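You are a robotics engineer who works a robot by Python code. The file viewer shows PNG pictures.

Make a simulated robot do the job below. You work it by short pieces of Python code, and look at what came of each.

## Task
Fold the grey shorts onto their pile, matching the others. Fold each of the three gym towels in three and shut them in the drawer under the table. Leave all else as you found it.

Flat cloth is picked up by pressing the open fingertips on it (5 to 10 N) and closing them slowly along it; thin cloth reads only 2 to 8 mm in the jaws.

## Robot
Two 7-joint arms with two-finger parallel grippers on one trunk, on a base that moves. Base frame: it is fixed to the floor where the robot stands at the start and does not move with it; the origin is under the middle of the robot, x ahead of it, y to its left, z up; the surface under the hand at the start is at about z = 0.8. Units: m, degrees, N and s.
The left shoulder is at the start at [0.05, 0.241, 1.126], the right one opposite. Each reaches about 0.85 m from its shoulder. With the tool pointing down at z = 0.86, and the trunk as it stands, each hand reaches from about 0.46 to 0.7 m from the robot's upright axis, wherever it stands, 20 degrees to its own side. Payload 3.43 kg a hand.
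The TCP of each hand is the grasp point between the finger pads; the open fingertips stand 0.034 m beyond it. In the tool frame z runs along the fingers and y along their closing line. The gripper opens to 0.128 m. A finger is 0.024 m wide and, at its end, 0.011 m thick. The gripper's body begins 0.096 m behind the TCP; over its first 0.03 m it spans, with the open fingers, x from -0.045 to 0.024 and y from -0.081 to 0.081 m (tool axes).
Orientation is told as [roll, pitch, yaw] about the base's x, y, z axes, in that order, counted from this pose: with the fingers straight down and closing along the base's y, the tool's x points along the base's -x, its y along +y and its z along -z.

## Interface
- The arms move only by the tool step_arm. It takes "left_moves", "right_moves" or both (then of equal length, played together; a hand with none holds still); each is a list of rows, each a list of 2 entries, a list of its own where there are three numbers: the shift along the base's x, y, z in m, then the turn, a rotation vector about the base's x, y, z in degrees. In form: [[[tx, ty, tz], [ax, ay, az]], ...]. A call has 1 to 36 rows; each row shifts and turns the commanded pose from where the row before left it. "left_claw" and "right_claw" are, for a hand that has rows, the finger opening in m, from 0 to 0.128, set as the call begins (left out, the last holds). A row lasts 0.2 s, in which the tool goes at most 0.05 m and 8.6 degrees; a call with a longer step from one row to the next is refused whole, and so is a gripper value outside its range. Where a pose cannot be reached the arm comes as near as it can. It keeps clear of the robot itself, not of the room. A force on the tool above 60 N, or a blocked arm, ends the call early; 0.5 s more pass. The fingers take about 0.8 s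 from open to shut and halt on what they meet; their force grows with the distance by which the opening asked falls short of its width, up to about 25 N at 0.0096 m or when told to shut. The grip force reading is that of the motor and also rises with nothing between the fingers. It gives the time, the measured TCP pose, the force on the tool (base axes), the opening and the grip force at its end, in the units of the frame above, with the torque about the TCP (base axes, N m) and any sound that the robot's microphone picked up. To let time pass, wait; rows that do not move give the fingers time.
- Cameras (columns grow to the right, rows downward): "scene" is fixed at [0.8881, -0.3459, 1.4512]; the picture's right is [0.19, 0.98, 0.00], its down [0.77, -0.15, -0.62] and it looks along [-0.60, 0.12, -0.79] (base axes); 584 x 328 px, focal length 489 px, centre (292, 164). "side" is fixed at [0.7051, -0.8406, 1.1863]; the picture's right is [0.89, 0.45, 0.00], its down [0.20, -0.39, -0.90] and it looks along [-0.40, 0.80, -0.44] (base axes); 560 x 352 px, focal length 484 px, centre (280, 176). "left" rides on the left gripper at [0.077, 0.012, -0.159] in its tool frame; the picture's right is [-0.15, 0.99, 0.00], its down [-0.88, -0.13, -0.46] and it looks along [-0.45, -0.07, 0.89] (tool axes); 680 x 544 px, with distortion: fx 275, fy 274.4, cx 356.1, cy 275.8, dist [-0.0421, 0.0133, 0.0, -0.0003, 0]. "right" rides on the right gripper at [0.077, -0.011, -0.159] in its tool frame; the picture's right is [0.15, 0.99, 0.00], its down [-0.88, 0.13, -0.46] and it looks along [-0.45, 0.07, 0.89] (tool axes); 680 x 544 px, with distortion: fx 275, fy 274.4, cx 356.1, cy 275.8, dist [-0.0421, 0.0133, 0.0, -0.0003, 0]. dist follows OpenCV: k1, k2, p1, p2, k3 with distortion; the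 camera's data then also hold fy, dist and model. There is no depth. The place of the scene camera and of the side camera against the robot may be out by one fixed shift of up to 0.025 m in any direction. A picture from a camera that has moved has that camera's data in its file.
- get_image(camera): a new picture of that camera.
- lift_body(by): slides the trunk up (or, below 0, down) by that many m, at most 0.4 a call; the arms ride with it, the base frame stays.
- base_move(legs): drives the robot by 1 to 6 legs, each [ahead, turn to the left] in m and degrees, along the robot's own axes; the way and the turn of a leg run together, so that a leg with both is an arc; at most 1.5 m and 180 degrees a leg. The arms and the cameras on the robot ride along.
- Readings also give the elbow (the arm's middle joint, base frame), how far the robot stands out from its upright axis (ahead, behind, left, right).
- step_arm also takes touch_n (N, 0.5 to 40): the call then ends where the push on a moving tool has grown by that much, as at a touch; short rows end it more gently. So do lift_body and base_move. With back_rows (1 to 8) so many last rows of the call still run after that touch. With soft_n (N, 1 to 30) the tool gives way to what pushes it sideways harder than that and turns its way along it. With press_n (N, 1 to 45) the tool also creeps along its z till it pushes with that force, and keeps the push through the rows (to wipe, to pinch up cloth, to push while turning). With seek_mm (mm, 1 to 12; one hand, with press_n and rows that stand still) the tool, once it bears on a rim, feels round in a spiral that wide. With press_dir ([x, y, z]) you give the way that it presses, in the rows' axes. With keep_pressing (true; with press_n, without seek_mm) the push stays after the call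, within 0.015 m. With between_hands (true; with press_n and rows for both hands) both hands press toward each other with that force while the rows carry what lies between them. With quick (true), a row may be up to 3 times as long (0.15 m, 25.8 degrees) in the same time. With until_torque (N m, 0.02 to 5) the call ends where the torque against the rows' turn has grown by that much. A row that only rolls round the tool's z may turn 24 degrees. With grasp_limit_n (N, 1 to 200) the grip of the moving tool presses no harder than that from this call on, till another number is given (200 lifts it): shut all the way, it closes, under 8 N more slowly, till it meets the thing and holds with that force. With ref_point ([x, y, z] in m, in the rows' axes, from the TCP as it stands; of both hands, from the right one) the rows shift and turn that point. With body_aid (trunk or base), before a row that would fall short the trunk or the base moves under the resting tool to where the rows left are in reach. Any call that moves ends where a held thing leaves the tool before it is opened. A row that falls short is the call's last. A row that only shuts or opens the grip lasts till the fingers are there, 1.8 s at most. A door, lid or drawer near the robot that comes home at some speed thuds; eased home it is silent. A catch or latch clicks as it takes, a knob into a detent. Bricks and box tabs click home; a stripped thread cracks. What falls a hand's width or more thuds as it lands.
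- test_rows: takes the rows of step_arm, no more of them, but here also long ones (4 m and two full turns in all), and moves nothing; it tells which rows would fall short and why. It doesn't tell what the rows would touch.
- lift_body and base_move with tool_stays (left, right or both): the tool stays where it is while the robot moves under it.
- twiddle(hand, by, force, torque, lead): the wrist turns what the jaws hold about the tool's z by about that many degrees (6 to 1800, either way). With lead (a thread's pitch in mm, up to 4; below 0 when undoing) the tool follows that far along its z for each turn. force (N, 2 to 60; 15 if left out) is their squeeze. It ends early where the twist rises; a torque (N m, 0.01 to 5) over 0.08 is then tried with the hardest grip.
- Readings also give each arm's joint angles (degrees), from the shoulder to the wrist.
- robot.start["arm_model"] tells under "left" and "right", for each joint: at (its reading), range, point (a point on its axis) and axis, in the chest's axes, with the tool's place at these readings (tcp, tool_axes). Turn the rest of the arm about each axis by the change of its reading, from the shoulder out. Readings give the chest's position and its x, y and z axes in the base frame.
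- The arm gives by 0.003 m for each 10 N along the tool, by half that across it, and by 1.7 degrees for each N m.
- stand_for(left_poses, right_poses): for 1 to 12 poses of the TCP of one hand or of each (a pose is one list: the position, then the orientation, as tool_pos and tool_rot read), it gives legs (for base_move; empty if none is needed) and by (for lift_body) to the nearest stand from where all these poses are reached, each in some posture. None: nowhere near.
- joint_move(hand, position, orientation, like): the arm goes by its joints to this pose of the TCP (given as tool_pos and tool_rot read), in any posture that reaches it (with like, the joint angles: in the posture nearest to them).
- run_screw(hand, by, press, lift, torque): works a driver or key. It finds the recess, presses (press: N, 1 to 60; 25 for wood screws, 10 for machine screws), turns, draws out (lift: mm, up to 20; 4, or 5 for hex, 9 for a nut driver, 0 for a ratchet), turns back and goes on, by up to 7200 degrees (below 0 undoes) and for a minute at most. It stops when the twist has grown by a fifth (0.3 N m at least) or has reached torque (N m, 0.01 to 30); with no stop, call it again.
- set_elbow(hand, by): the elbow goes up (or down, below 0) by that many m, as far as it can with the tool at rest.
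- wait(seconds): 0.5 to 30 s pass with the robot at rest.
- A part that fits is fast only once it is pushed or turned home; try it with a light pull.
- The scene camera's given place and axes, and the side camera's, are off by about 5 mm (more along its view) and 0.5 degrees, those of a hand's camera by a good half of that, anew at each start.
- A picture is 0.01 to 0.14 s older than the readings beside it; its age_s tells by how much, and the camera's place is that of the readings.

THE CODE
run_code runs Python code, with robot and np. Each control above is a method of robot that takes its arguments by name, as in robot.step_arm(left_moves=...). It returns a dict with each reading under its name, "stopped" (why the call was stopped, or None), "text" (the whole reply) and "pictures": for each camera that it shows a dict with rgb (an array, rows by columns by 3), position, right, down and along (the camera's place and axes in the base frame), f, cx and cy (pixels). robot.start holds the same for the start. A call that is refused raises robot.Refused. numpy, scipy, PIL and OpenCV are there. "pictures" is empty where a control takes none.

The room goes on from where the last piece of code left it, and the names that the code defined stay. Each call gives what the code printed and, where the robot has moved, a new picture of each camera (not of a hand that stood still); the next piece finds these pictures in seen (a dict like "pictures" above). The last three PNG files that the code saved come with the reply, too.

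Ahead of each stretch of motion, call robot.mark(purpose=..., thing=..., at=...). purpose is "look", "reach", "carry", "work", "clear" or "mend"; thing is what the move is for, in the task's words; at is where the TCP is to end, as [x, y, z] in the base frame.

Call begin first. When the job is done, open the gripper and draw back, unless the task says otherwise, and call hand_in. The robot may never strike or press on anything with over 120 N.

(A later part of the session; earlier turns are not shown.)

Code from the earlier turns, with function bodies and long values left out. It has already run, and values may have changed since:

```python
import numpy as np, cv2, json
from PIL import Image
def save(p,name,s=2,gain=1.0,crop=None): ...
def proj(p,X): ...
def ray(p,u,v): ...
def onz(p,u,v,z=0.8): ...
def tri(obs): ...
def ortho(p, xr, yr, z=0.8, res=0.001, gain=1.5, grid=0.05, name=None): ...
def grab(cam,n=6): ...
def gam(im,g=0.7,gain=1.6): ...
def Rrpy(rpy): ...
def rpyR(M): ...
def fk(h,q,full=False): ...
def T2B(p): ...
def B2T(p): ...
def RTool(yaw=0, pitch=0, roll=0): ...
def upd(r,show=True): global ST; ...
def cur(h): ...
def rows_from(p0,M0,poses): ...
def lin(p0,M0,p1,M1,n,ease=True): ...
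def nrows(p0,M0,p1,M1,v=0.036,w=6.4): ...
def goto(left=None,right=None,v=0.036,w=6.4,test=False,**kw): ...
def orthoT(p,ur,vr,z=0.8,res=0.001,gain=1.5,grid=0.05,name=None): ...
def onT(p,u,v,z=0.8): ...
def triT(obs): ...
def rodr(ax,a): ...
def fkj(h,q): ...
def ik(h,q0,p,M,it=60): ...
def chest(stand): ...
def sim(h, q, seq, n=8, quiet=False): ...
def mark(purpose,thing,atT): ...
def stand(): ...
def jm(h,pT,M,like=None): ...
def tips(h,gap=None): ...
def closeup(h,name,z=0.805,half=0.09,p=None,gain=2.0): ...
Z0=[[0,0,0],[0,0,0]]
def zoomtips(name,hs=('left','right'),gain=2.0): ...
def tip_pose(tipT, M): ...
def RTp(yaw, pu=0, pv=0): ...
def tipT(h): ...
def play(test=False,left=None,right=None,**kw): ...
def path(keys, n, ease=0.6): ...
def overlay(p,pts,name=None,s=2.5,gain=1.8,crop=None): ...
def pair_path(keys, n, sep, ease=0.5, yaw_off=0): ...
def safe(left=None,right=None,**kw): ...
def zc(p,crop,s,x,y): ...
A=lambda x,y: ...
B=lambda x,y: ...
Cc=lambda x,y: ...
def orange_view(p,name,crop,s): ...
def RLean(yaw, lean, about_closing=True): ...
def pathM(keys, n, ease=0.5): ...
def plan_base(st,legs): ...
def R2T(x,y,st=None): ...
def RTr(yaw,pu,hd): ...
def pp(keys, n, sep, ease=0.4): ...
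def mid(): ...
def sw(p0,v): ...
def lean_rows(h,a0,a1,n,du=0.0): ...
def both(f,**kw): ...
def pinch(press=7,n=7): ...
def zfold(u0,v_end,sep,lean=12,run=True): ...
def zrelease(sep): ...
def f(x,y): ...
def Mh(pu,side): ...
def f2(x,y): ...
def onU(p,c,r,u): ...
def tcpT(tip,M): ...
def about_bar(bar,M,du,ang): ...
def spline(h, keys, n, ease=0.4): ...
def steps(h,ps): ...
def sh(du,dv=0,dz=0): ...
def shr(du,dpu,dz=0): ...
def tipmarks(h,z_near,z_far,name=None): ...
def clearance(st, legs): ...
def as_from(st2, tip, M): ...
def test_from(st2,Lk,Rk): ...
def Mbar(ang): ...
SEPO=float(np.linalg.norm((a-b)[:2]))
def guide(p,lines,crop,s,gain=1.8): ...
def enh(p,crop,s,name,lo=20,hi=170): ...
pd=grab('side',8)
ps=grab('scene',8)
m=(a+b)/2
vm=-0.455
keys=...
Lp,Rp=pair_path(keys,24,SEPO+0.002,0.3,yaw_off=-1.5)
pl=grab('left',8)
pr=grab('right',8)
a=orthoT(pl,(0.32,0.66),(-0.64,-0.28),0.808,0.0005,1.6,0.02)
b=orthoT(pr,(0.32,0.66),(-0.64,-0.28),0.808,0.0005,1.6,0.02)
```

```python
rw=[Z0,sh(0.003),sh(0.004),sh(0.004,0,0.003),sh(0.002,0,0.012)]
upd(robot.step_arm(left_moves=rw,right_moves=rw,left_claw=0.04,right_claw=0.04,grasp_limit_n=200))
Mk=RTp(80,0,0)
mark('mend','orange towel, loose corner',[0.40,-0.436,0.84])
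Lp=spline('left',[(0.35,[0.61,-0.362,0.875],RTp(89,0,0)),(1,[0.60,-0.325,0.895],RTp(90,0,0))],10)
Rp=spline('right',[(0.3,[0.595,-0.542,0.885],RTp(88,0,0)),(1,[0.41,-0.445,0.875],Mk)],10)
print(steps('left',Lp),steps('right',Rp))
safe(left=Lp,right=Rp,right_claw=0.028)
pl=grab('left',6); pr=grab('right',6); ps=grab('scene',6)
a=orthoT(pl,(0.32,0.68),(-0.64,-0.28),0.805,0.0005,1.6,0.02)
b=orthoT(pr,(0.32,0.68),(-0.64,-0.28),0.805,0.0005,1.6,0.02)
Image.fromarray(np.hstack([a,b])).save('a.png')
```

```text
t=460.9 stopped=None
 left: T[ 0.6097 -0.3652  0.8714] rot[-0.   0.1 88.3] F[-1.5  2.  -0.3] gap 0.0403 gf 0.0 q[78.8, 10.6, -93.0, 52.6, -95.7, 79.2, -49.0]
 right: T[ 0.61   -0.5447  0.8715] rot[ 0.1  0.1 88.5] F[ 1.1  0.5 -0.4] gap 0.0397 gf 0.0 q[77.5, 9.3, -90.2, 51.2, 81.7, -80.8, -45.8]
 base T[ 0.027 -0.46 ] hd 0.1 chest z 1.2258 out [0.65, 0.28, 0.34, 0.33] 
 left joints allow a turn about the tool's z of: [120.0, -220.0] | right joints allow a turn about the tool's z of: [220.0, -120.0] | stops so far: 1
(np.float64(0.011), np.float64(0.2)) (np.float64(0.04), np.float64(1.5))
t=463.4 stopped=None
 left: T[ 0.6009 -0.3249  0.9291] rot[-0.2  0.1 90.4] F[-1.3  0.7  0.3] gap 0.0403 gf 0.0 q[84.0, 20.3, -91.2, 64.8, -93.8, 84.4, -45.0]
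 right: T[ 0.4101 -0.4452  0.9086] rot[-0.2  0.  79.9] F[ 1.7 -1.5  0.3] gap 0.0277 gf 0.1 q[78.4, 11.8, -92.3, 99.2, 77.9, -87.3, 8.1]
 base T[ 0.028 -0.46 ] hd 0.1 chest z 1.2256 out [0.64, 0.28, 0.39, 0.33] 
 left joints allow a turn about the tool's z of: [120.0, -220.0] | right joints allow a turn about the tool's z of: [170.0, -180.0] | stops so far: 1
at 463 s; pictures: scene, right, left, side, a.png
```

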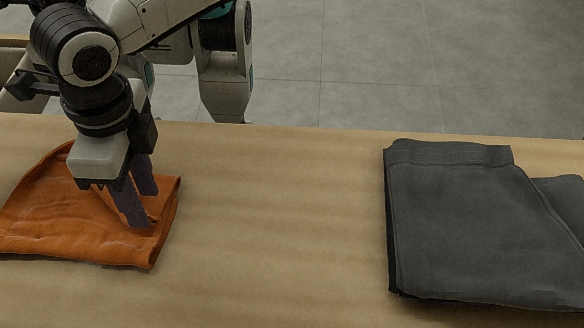

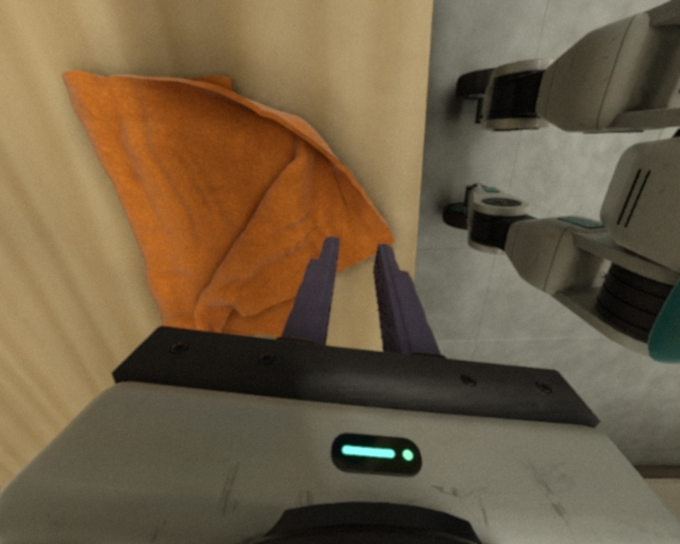

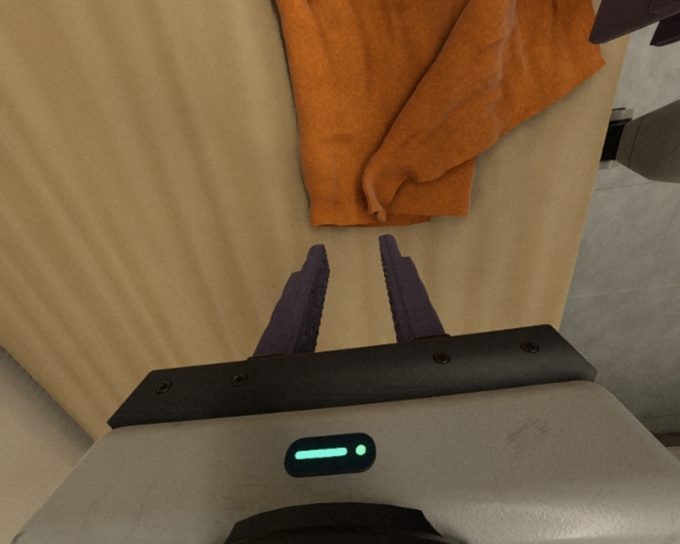

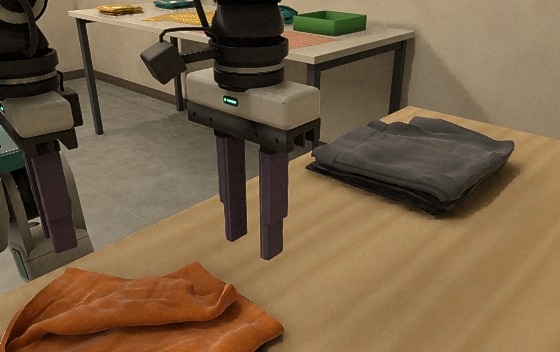

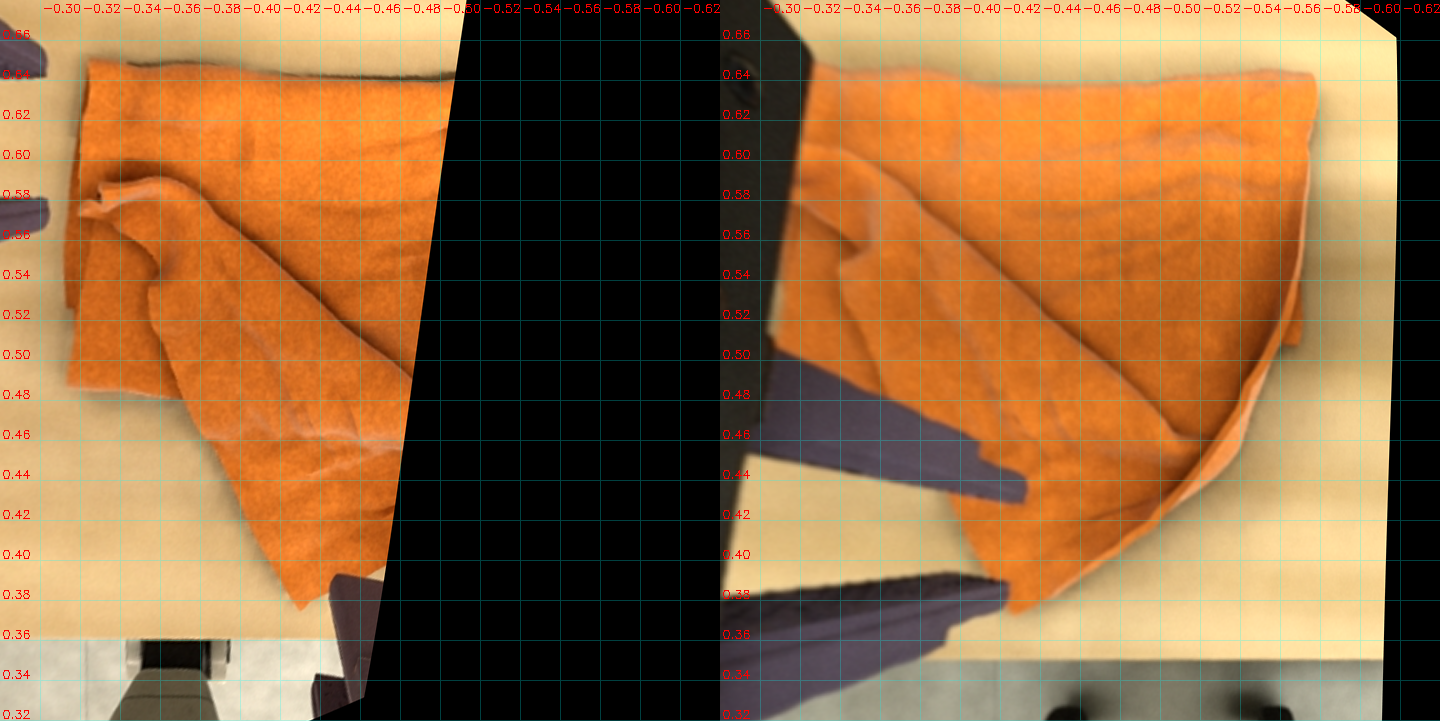

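```python
Mk=RTp(77,0,0)
Rp=spline('right',[(1,[0.4015,-0.436,0.812],Mk)],4)
r=safe(right=Rp)
upd(robot.step_arm(right_moves=[Z0]*6,press_n=7,press_dir=[0,0,-1]))
upd(robot.step_arm(right_moves=[Z0]*7,press_n=7,press_dir=[0,0,-1],right_claw=0,grasp_limit_n=7.9))
print(tipT('right'))
zoomtips('a.png',hs=('right',))
```

```text
t=464.6 stopped=None
 left: T[ 0.6008 -0.3248  0.9288] rot[-0.2  0.1 90.4] F[-1.3  0.7  0.3] gap 0.0403 gf 0.0 q[84.0, 20.2, -91.2, 64.7, -93.8, 84.4, -45.0]
 right: T[ 0.4016 -0.4361  0.8462] rot[ 0.   0.1 77.2] F[ 1.1 -0.2  0.5] gap 0.0277 gf 0.1 q[72.8, 9.4, -97.5, 94.9, 72.1, -81.7, 10.8]
 base T[ 0.028 -0.46 ] hd 0.1 chest z 1.226 out [0.64, 0.28, 0.39, 0.32] 
 right joints allow a turn about the tool's z of: [190.0, -180.0] | stops so far: 1
t=465.9 stopped=None
 left: T[ 0.6006 -0.3248  0.929 ] rot[-0.2  0.1 90.4] F[-1.4  0.8  0.3] gap 0.0403 gf 0.0 q[84.0, 20.2, -91.2, 64.7, -93.8, 84.4, -45.0]
 right: T[ 0.4019 -0.4358  0.8376] rot[ 0.   0.1 77.2] F[ 0.2 -1.   6.9] gap 0.0277 gf 0.1 q[72.0, 9.2, -98.0, 94.0, 71.2, -80.9, 10.4]
 base T[ 0.027 -0.46 ] hd 0.1 chest z 1.2261 out [0.64, 0.28, 0.39, 0.32] 
 right joints allow a turn about the tool's z of: [190.0, -180.0] | stops so far: 1
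t=469.3 stopped=None
 left: T[ 0.6004 -0.3249  0.929 ] rot[-0.2  0.1 90.4] F[-0.6  0.9 -0.3] gap 0.0403 gf 0.2 q[84.0, 20.3, -91.2, 64.8, -93.8, 84.4, -45.0]
 right: T[ 0.4021 -0.4355  0.8376] rot[-0.2 -0.6 77. ] F[ 2.3 -0.1  7.2] gap 0.0061 gf 8.3 q[71.8, 9.6, -97.9, 94.5, 70.7, -80.5, 10.9]
 base T[ 0.028 -0.46 ] hd 0.1 chest z 1.226 out [0.64, 0.28, 0.39, 0.33] 
 right joints allow a turn about the tool's z of: [190.0, -180.0] | stops so far: 1
[ 0.40232362 -0.43520112  0.80360207]
at 469 s; pictures: scene, right, side, a.png
```

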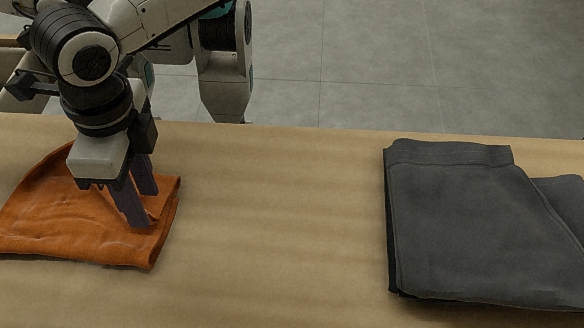

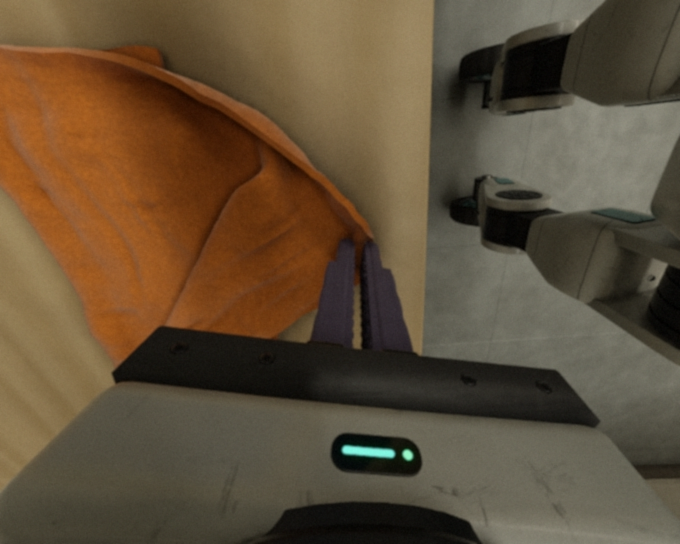

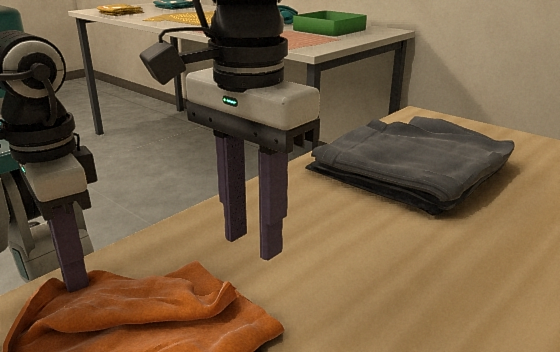

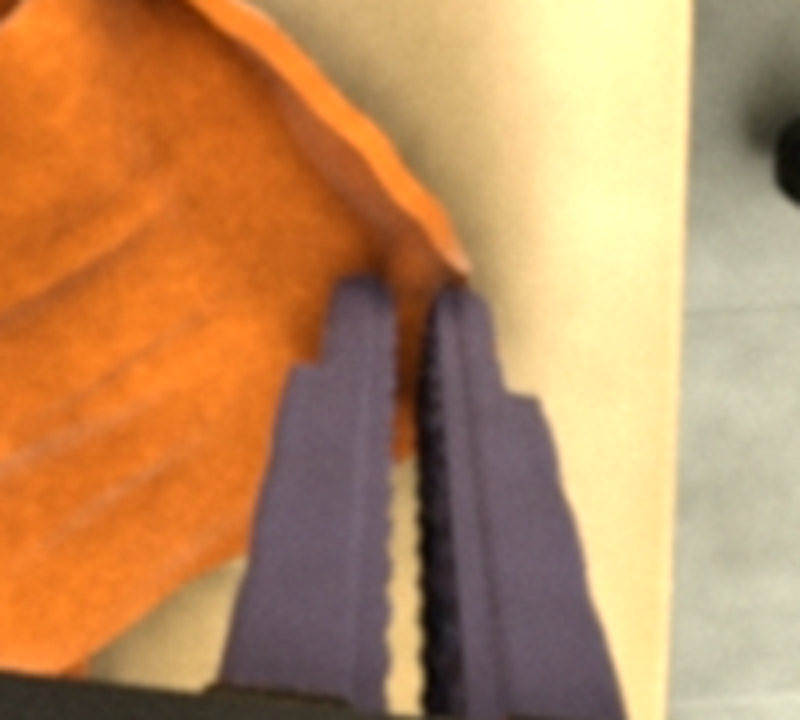

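```python
mark('mend','orange towel, loose corner',[0.62,-0.547,0.865])
Rp=spline('right',[(0.14,[0.41,-0.44,0.84],RTp(76,0,0)),(0.32,[0.447,-0.472,0.895],RTp(70,0,0)),(0.52,[0.503,-0.517,0.924],RTp(61,0,0)),(0.76,[0.572,-0.541,0.895],RTp(51,0,0)),(1,[0.619,-0.546,0.832],RTp(46,0,0))],18,0.3)
print(steps('right',Rp))
safe(right=Rp,right_claw=0,grasp_limit_n=12)
print(tipT('right'))
pl=grab('left',6); pr=grab('right',6); ps=grab('scene',6)
a=orthoT(pl,(0.42,0.70),(-0.64,-0.28),0.815,0.0005,1.6,0.02)
b=orthoT(pr,(0.42,0.70),(-0.64,-0.28),0.815,0.0005,1.6,0.02)
Image.fromarray(np.hstack([a,b])).save('a.png')
```

```text
(np.float64(0.027), np.float64(3.0))
t=473.3 stopped=None
 left: T[ 0.6007 -0.3248  0.9287] rot[-0.2  0.1 90.4] F[-0.7  0.7 -0.4] gap 0.0403 gf 0.0 q[84.0, 20.3, -91.2, 64.8, -93.8, 84.5, -44.9]
 right: T[ 0.6186 -0.5463  0.8628] rot[ 0.5  0.5 46.2] F[ 0.3 -1.1  1.5] gap 0.0047 gf 11.7 q[75.7, 6.8, -87.0, 45.2, 79.4, -81.4, -7.3]
 base T[ 0.028 -0.46 ] hd 0.1 chest z 1.2256 out [0.66, 0.28, 0.39, 0.32] 
 right joints allow a turn about the tool's z of: [180.0, -160.0] | stops so far: 1
[ 0.61818142 -0.54633504  0.82880259]
at 474 s; pictures: scene, right, side, a.png
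```

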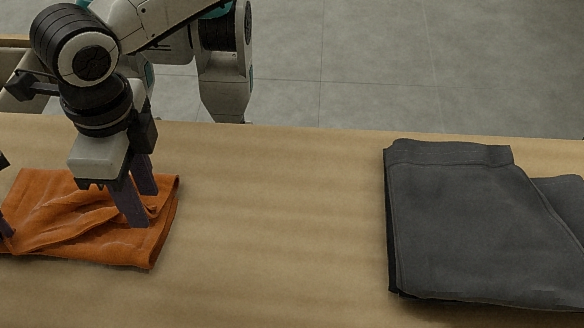

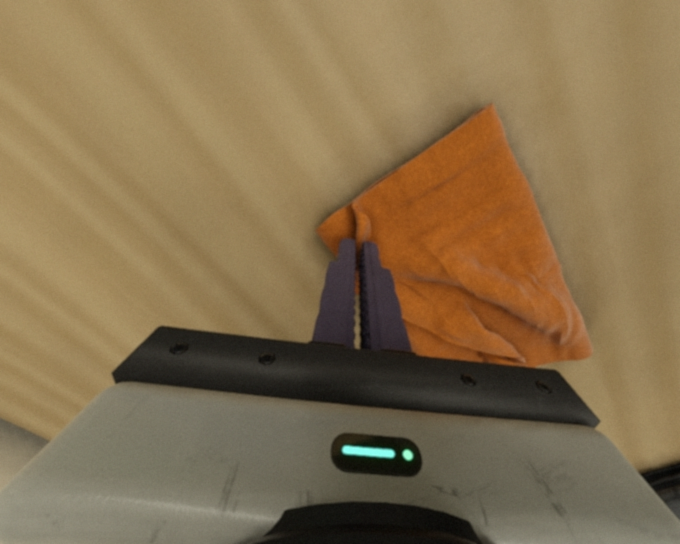

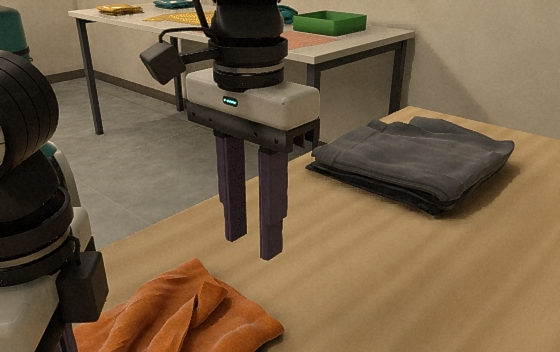

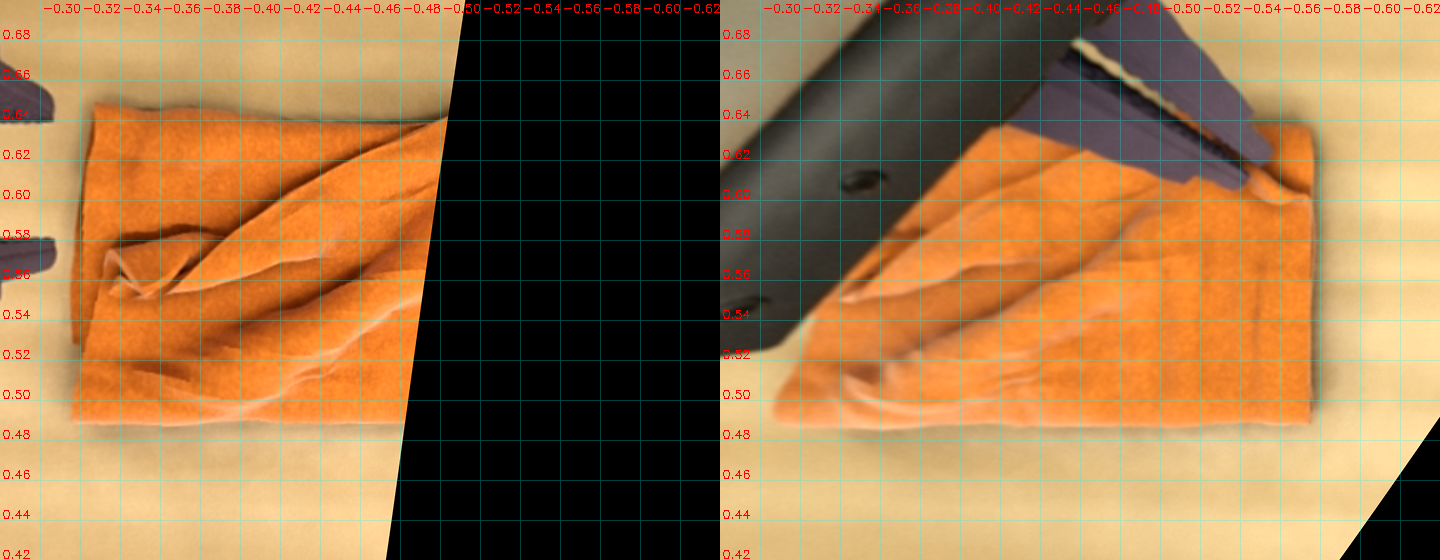

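```python
pd=grab('side',8); pl=grab('left',8); ps=grab('scene',8)
save(pd,'a.png',6,1.7,crop=(90,245,290,352))
save(pl,'b.png',4,1.7,crop=(260,0,500,260))
save(ps,'c.png',6,1.6,crop=(0,155,200,280))
```

```text
at 474 s; pictures: a.png, b.png, c.png
```

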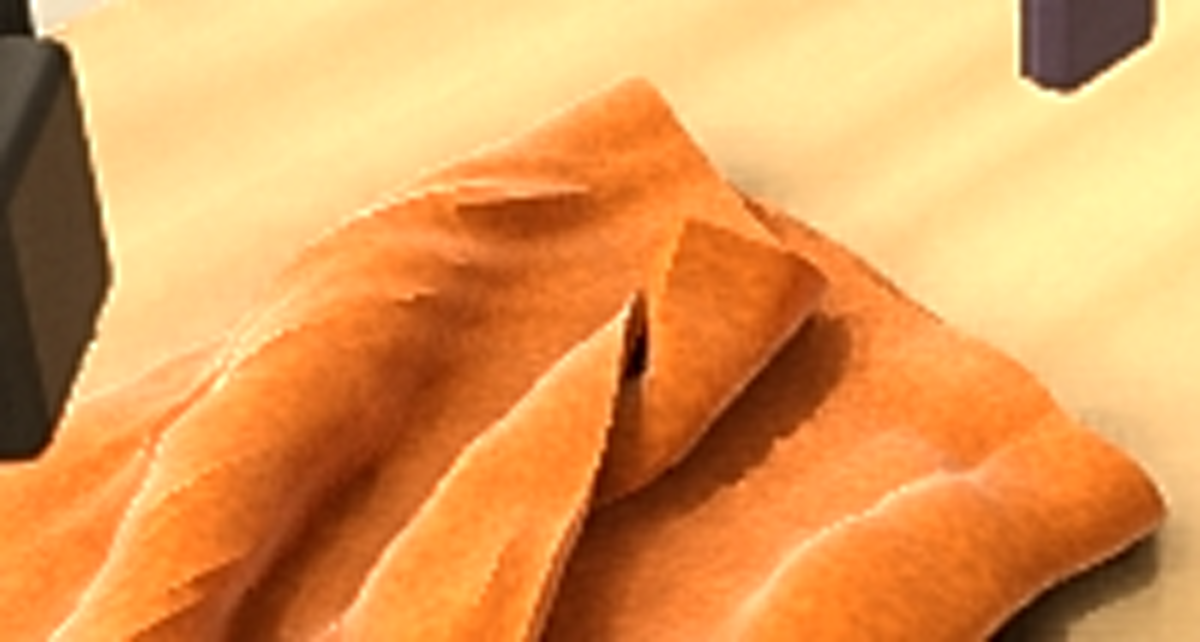

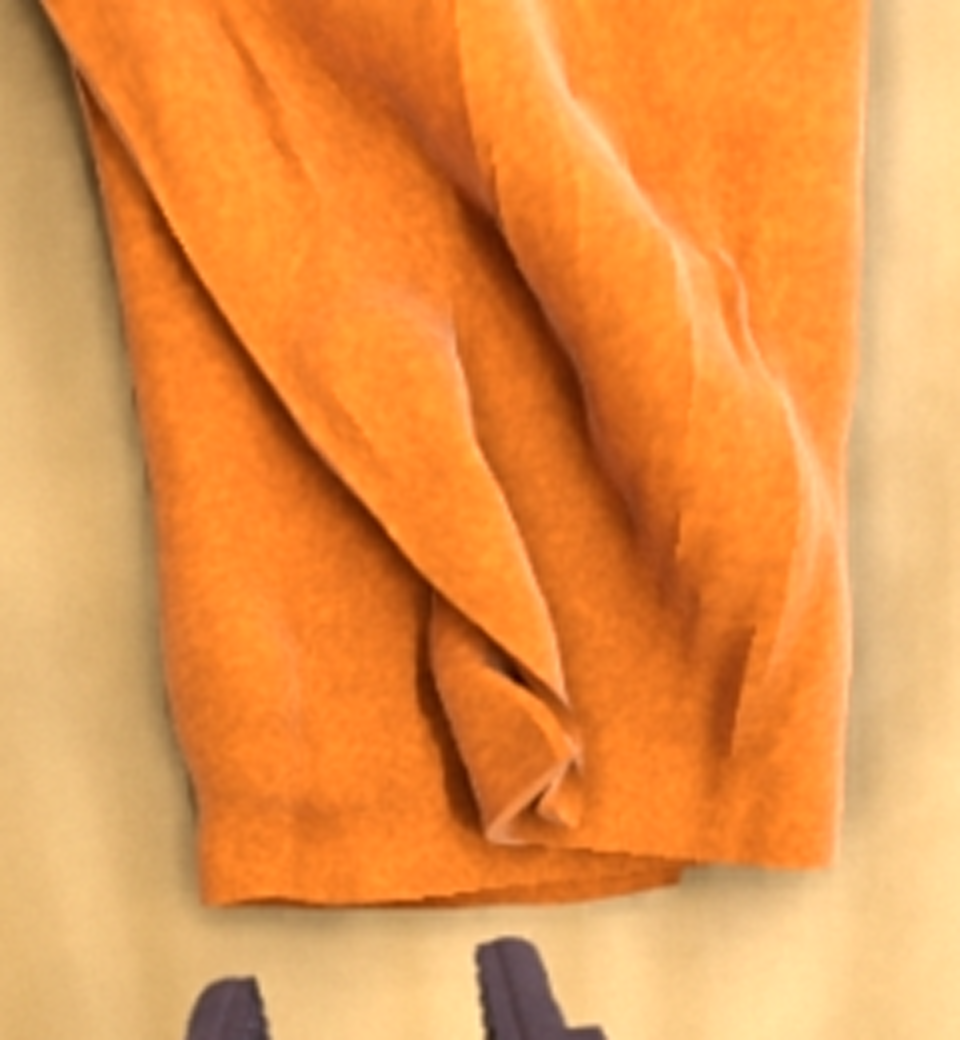

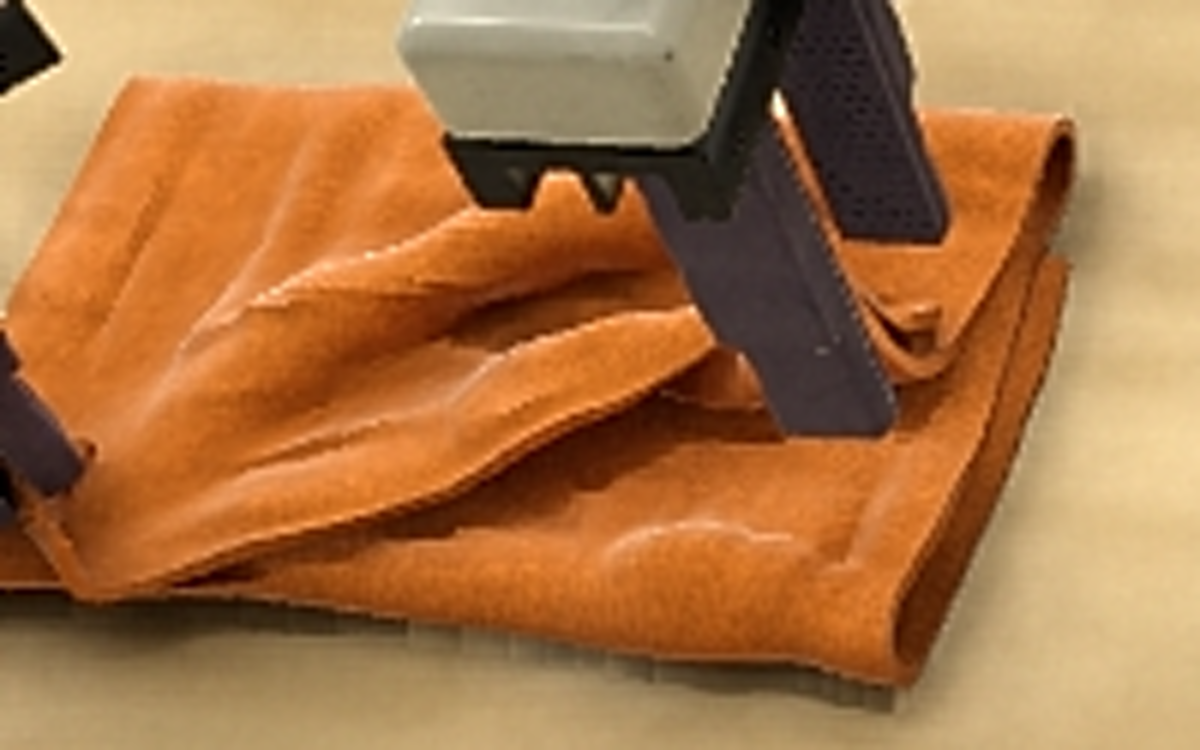

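```python
print('A',triT([(pd,204.2,281.2),(pl,404,189.5)]))
print('B',triT([(pd,227.5,291.2),(pl,382,210)]))
print('C',triT([(pd,195.7,293.3),(pl,401.3,175.6)]))
print('D',triT([(ps,155.5,206),(pl,403.3,205.8)]))
print('Bs',triT([(ps,155,217.5),(pl,382,210)]))
print('nearfoldL',triT([(pd,196,257.5),(pl,467.5,215)]), triT([(ps,177,174.5),(pl,467.5,215)]))
print('farfoldL',triT([(pd,283,328),(pl,310,224)]), triT([(ps,151,268),(pl,310,226)]))
print(onT(pl,368,160,0.82),onT(pl,375,180,0.82))
```

```text
A (array([ 0.5533, -0.3621,  0.8499]), [array([ 5.7, -1.2]), array([ 3.7, -7. ])])
B (array([ 0.5724, -0.345 ,  0.837 ]), [array([ 6.1, -2. ]), array([ 3.3, -7.3])])
C (array([ 0.5527, -0.373 ,  0.8396]), [array([ 6.8, -1.3]), array([ 4.4, -8.3])])
D (array([ 0.5558, -0.3386,  0.8308]), [array([ 0.1, -0.1]), array([-0.2, -0.1])])
Bs (array([ 0.575 , -0.3361,  0.828 ]), [array([-0.3,  0.3]), array([0.5, 0.4])])
nearfoldL (array([ 0.4943, -0.3274,  0.8347]), [array([ 4.4, -0.7]), array([ 3.4, -5.1])]) (array([ 0.4937, -0.3201,  0.8272]), [array([-0.3,  0.5]), array([0.8, 0.4])])
farfoldL (array([ 0.6442, -0.3359,  0.8218]), [array([ 4.6, -2.3]), array([ 1.9, -5.2])]) (array([ 0.6492, -0.3269,  0.8142]), [array([-0.,  0.]), array([0., 0.])])
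[ 0.583  -0.3816  0.82  ] [ 0.5787 -0.3634  0.82  ]
at 474 s; pictures: none, as the robot has not moved
```

```python
mark('mend','orange towel, rolled left corner',[0.645,-0.33,0.86])
M0_=RTp(90,0,0)
Lp=spline('left',[(0.2,[0.535,-0.338,0.878],M0_),(0.34,[0.518,-0.344,0.845],M0_),(0.45,[0.530,-0.345,0.8235],M0_),(0.6,[0.565,-0.344,0.8215],M0_),(0.9,[0.632,-0.337,0.818],RTp(90,4,0)),(1,[0.648,-0.335,0.819],RTp(90,6,0))],20,0.2)
print(steps('left',Lp))
safe(left=Lp,left_claw=0.003,grasp_limit_n=200)
print(tipT('left'))
pd=grab('side',6); pl=grab('left',6); ps=grab('scene',6)
save(pd,'a.png',6,1.7,crop=(90,245,320,352))
save(pl,'b.png',3,1.7,crop=(260,0,620,330))
save(ps,'c.png',6,1.6,crop=(0,155,200,280))
```

```text
(np.float64(0.018), np.float64(0.9))
t=477.8 stopped=None
 left: T[ 0.6437 -0.3357  0.8525] rot[-5.6 -0.2 89.8] F[-0.5  0.2  0.2] gap 0.0027 gf 0.0 q[77.0, 11.8, -93.2, 48.5, -99.5, 72.9, -51.7]
 right: T[ 0.6184 -0.5462  0.8631] rot[ 0.4  0.4 46.2] F[ 1.  -1.1  0.4] gap 0.0047 gf 11.8 q[75.7, 7.0, -87.0, 45.5, 79.4, -81.4, -7.1]
 base T[ 0.028 -0.46 ] hd 0.1 chest z 1.2256 out [0.67, 0.28, 0.35, 0.32] 
 left joints allow a turn about the tool's z of: [120.0, -220.0] | stops so far: 1
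[ 0.64698236 -0.33558631  0.81866247]
at 478 s; pictures: scene, left, side, a.png, b.png, c.png
```

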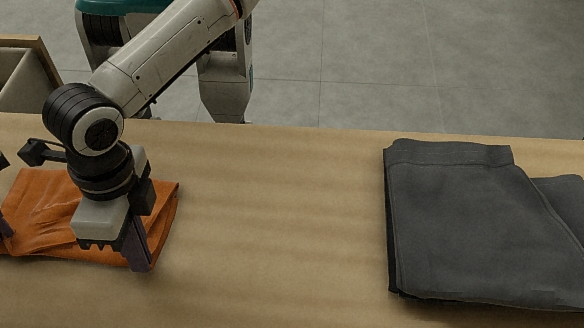

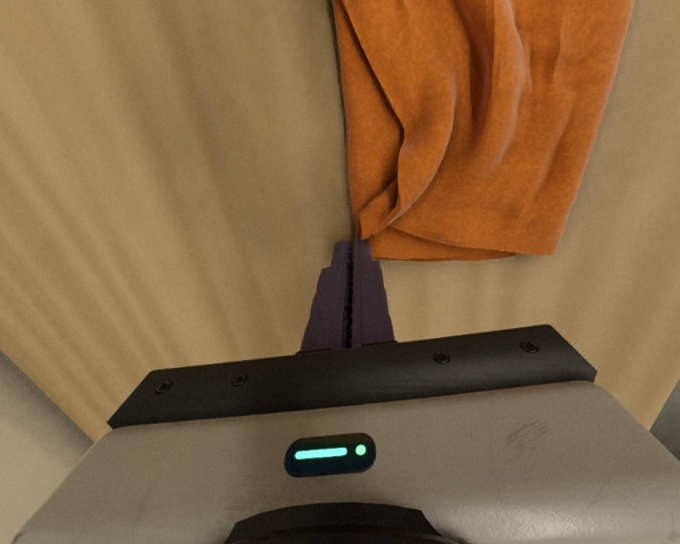

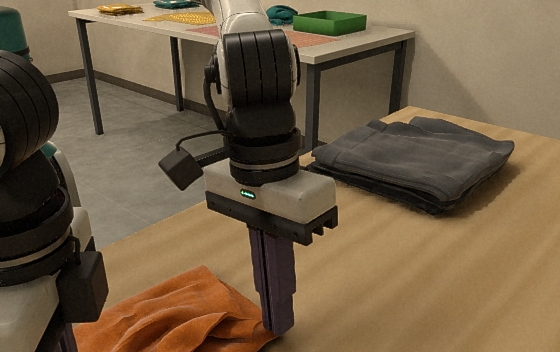

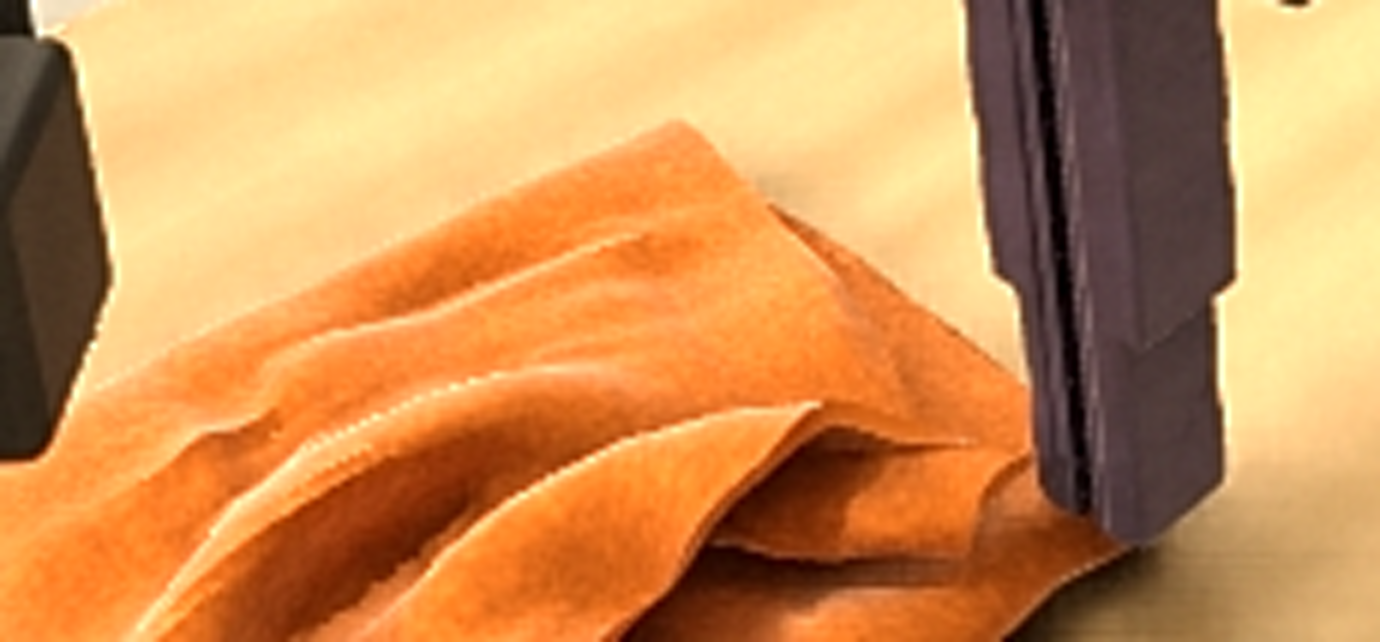

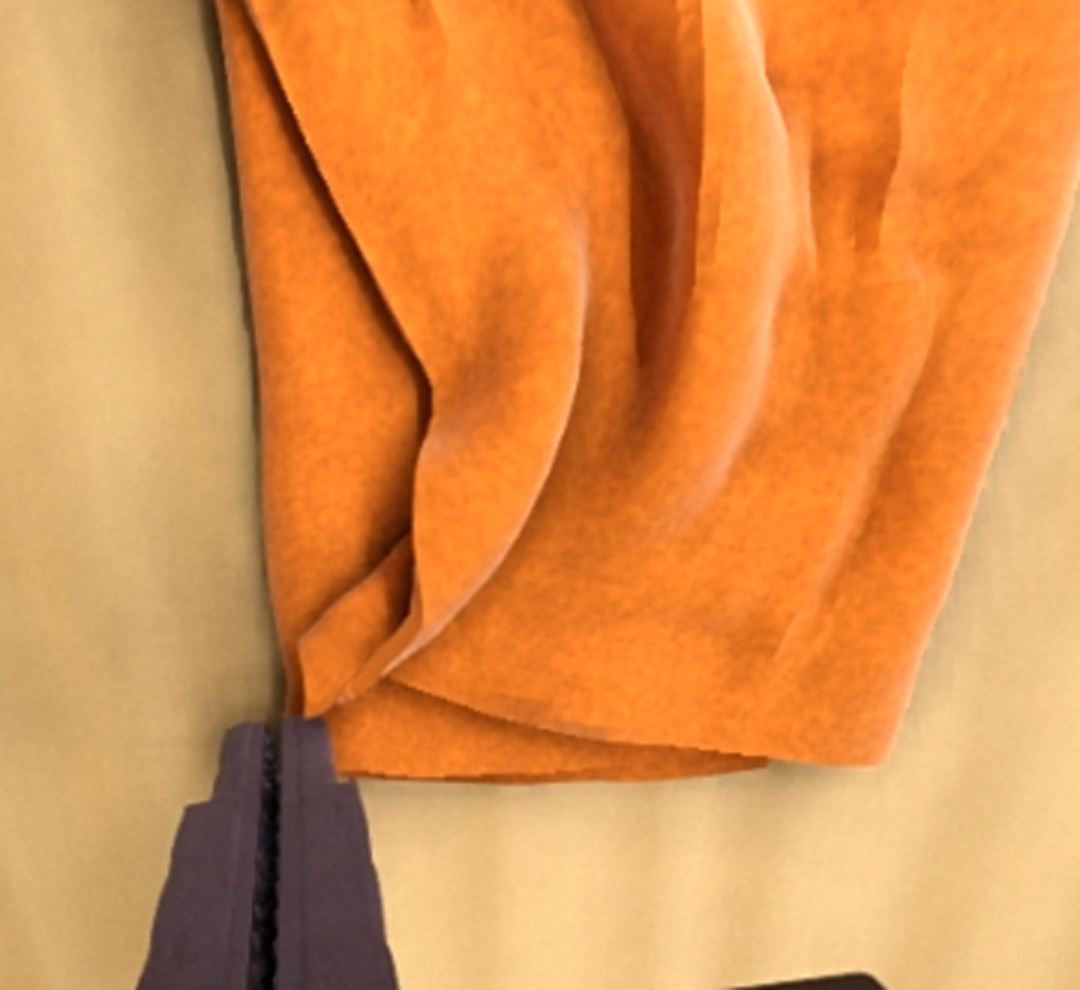

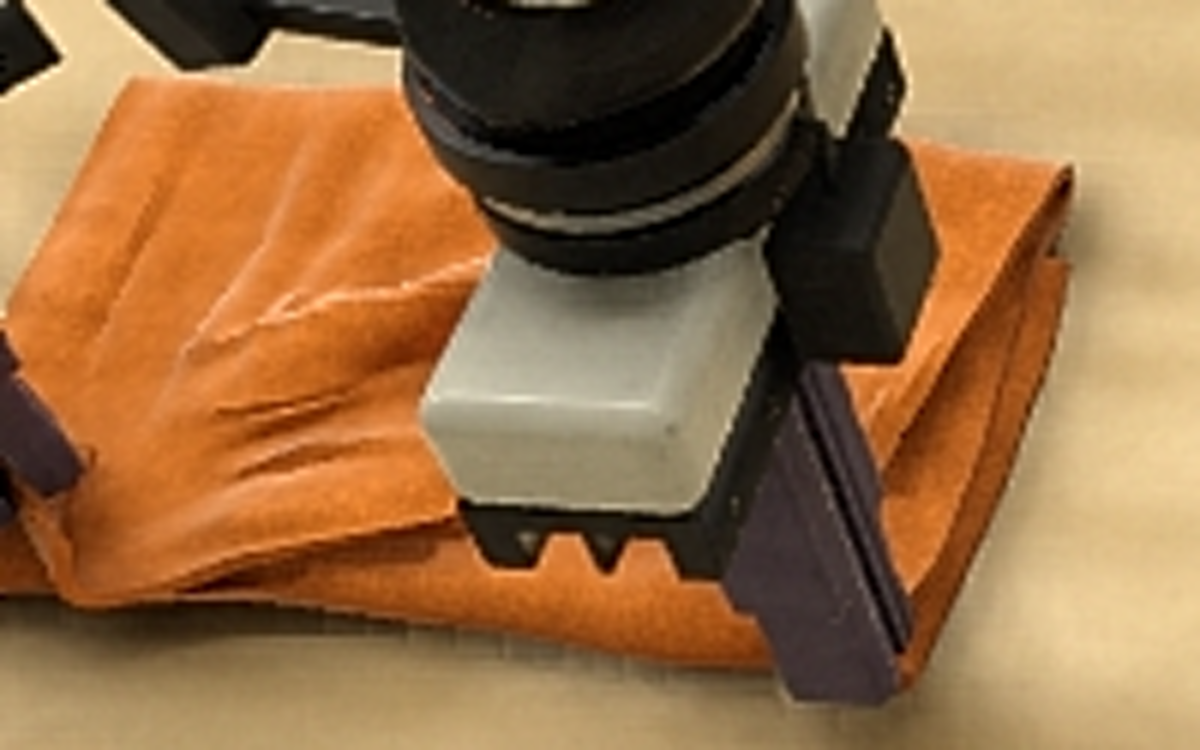

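```python
Lp=spline('left',[(0.4,[0.647,-0.328,0.842],RTp(90,5,0)),(1,[0.622,-0.335,0.868],RTp(90,2,0))],6,0.4)
safe(left=Lp,left_claw=0.04)
print(tipT('left'))
pd=grab('side',8); pl=grab('left',8); ps=grab('scene',8)
save(pd,'a.png',6,1.7,crop=(90,245,320,352))
save(pl,'b.png',4,1.7,crop=(290,40,560,290))
save(ps,'c.png',6,1.6,crop=(0,155,200,280))
```

```text
t=479.4 stopped=None
 left: T[ 0.6212 -0.3348  0.9026] rot[-2.2  0.1 90.3] F[-0.7 -0.7 -0.4] gap 0.0395 gf 0.1 q[81.5, 16.0, -91.6, 57.5, -96.3, 80.6, -47.7]
 right: T[ 0.6182 -0.5461  0.8632] rot[ 0.4  0.4 46.2] F[ 1.  -1.   0.4] gap 0.0047 gf 12.3 q[75.7, 6.9, -87.0, 45.5, 79.4, -81.4, -7.1]
 base T[ 0.028 -0.46 ] hd 0.1 chest z 1.2256 out [0.66, 0.28, 0.37, 0.32] 
 left joints allow a turn about the tool's z of: [120.0, -220.0] | stops so far: 1
[ 0.6224975  -0.33483926  0.86862511]
at 479 s; pictures: scene, left, side, a.png, b.png, c.png
```

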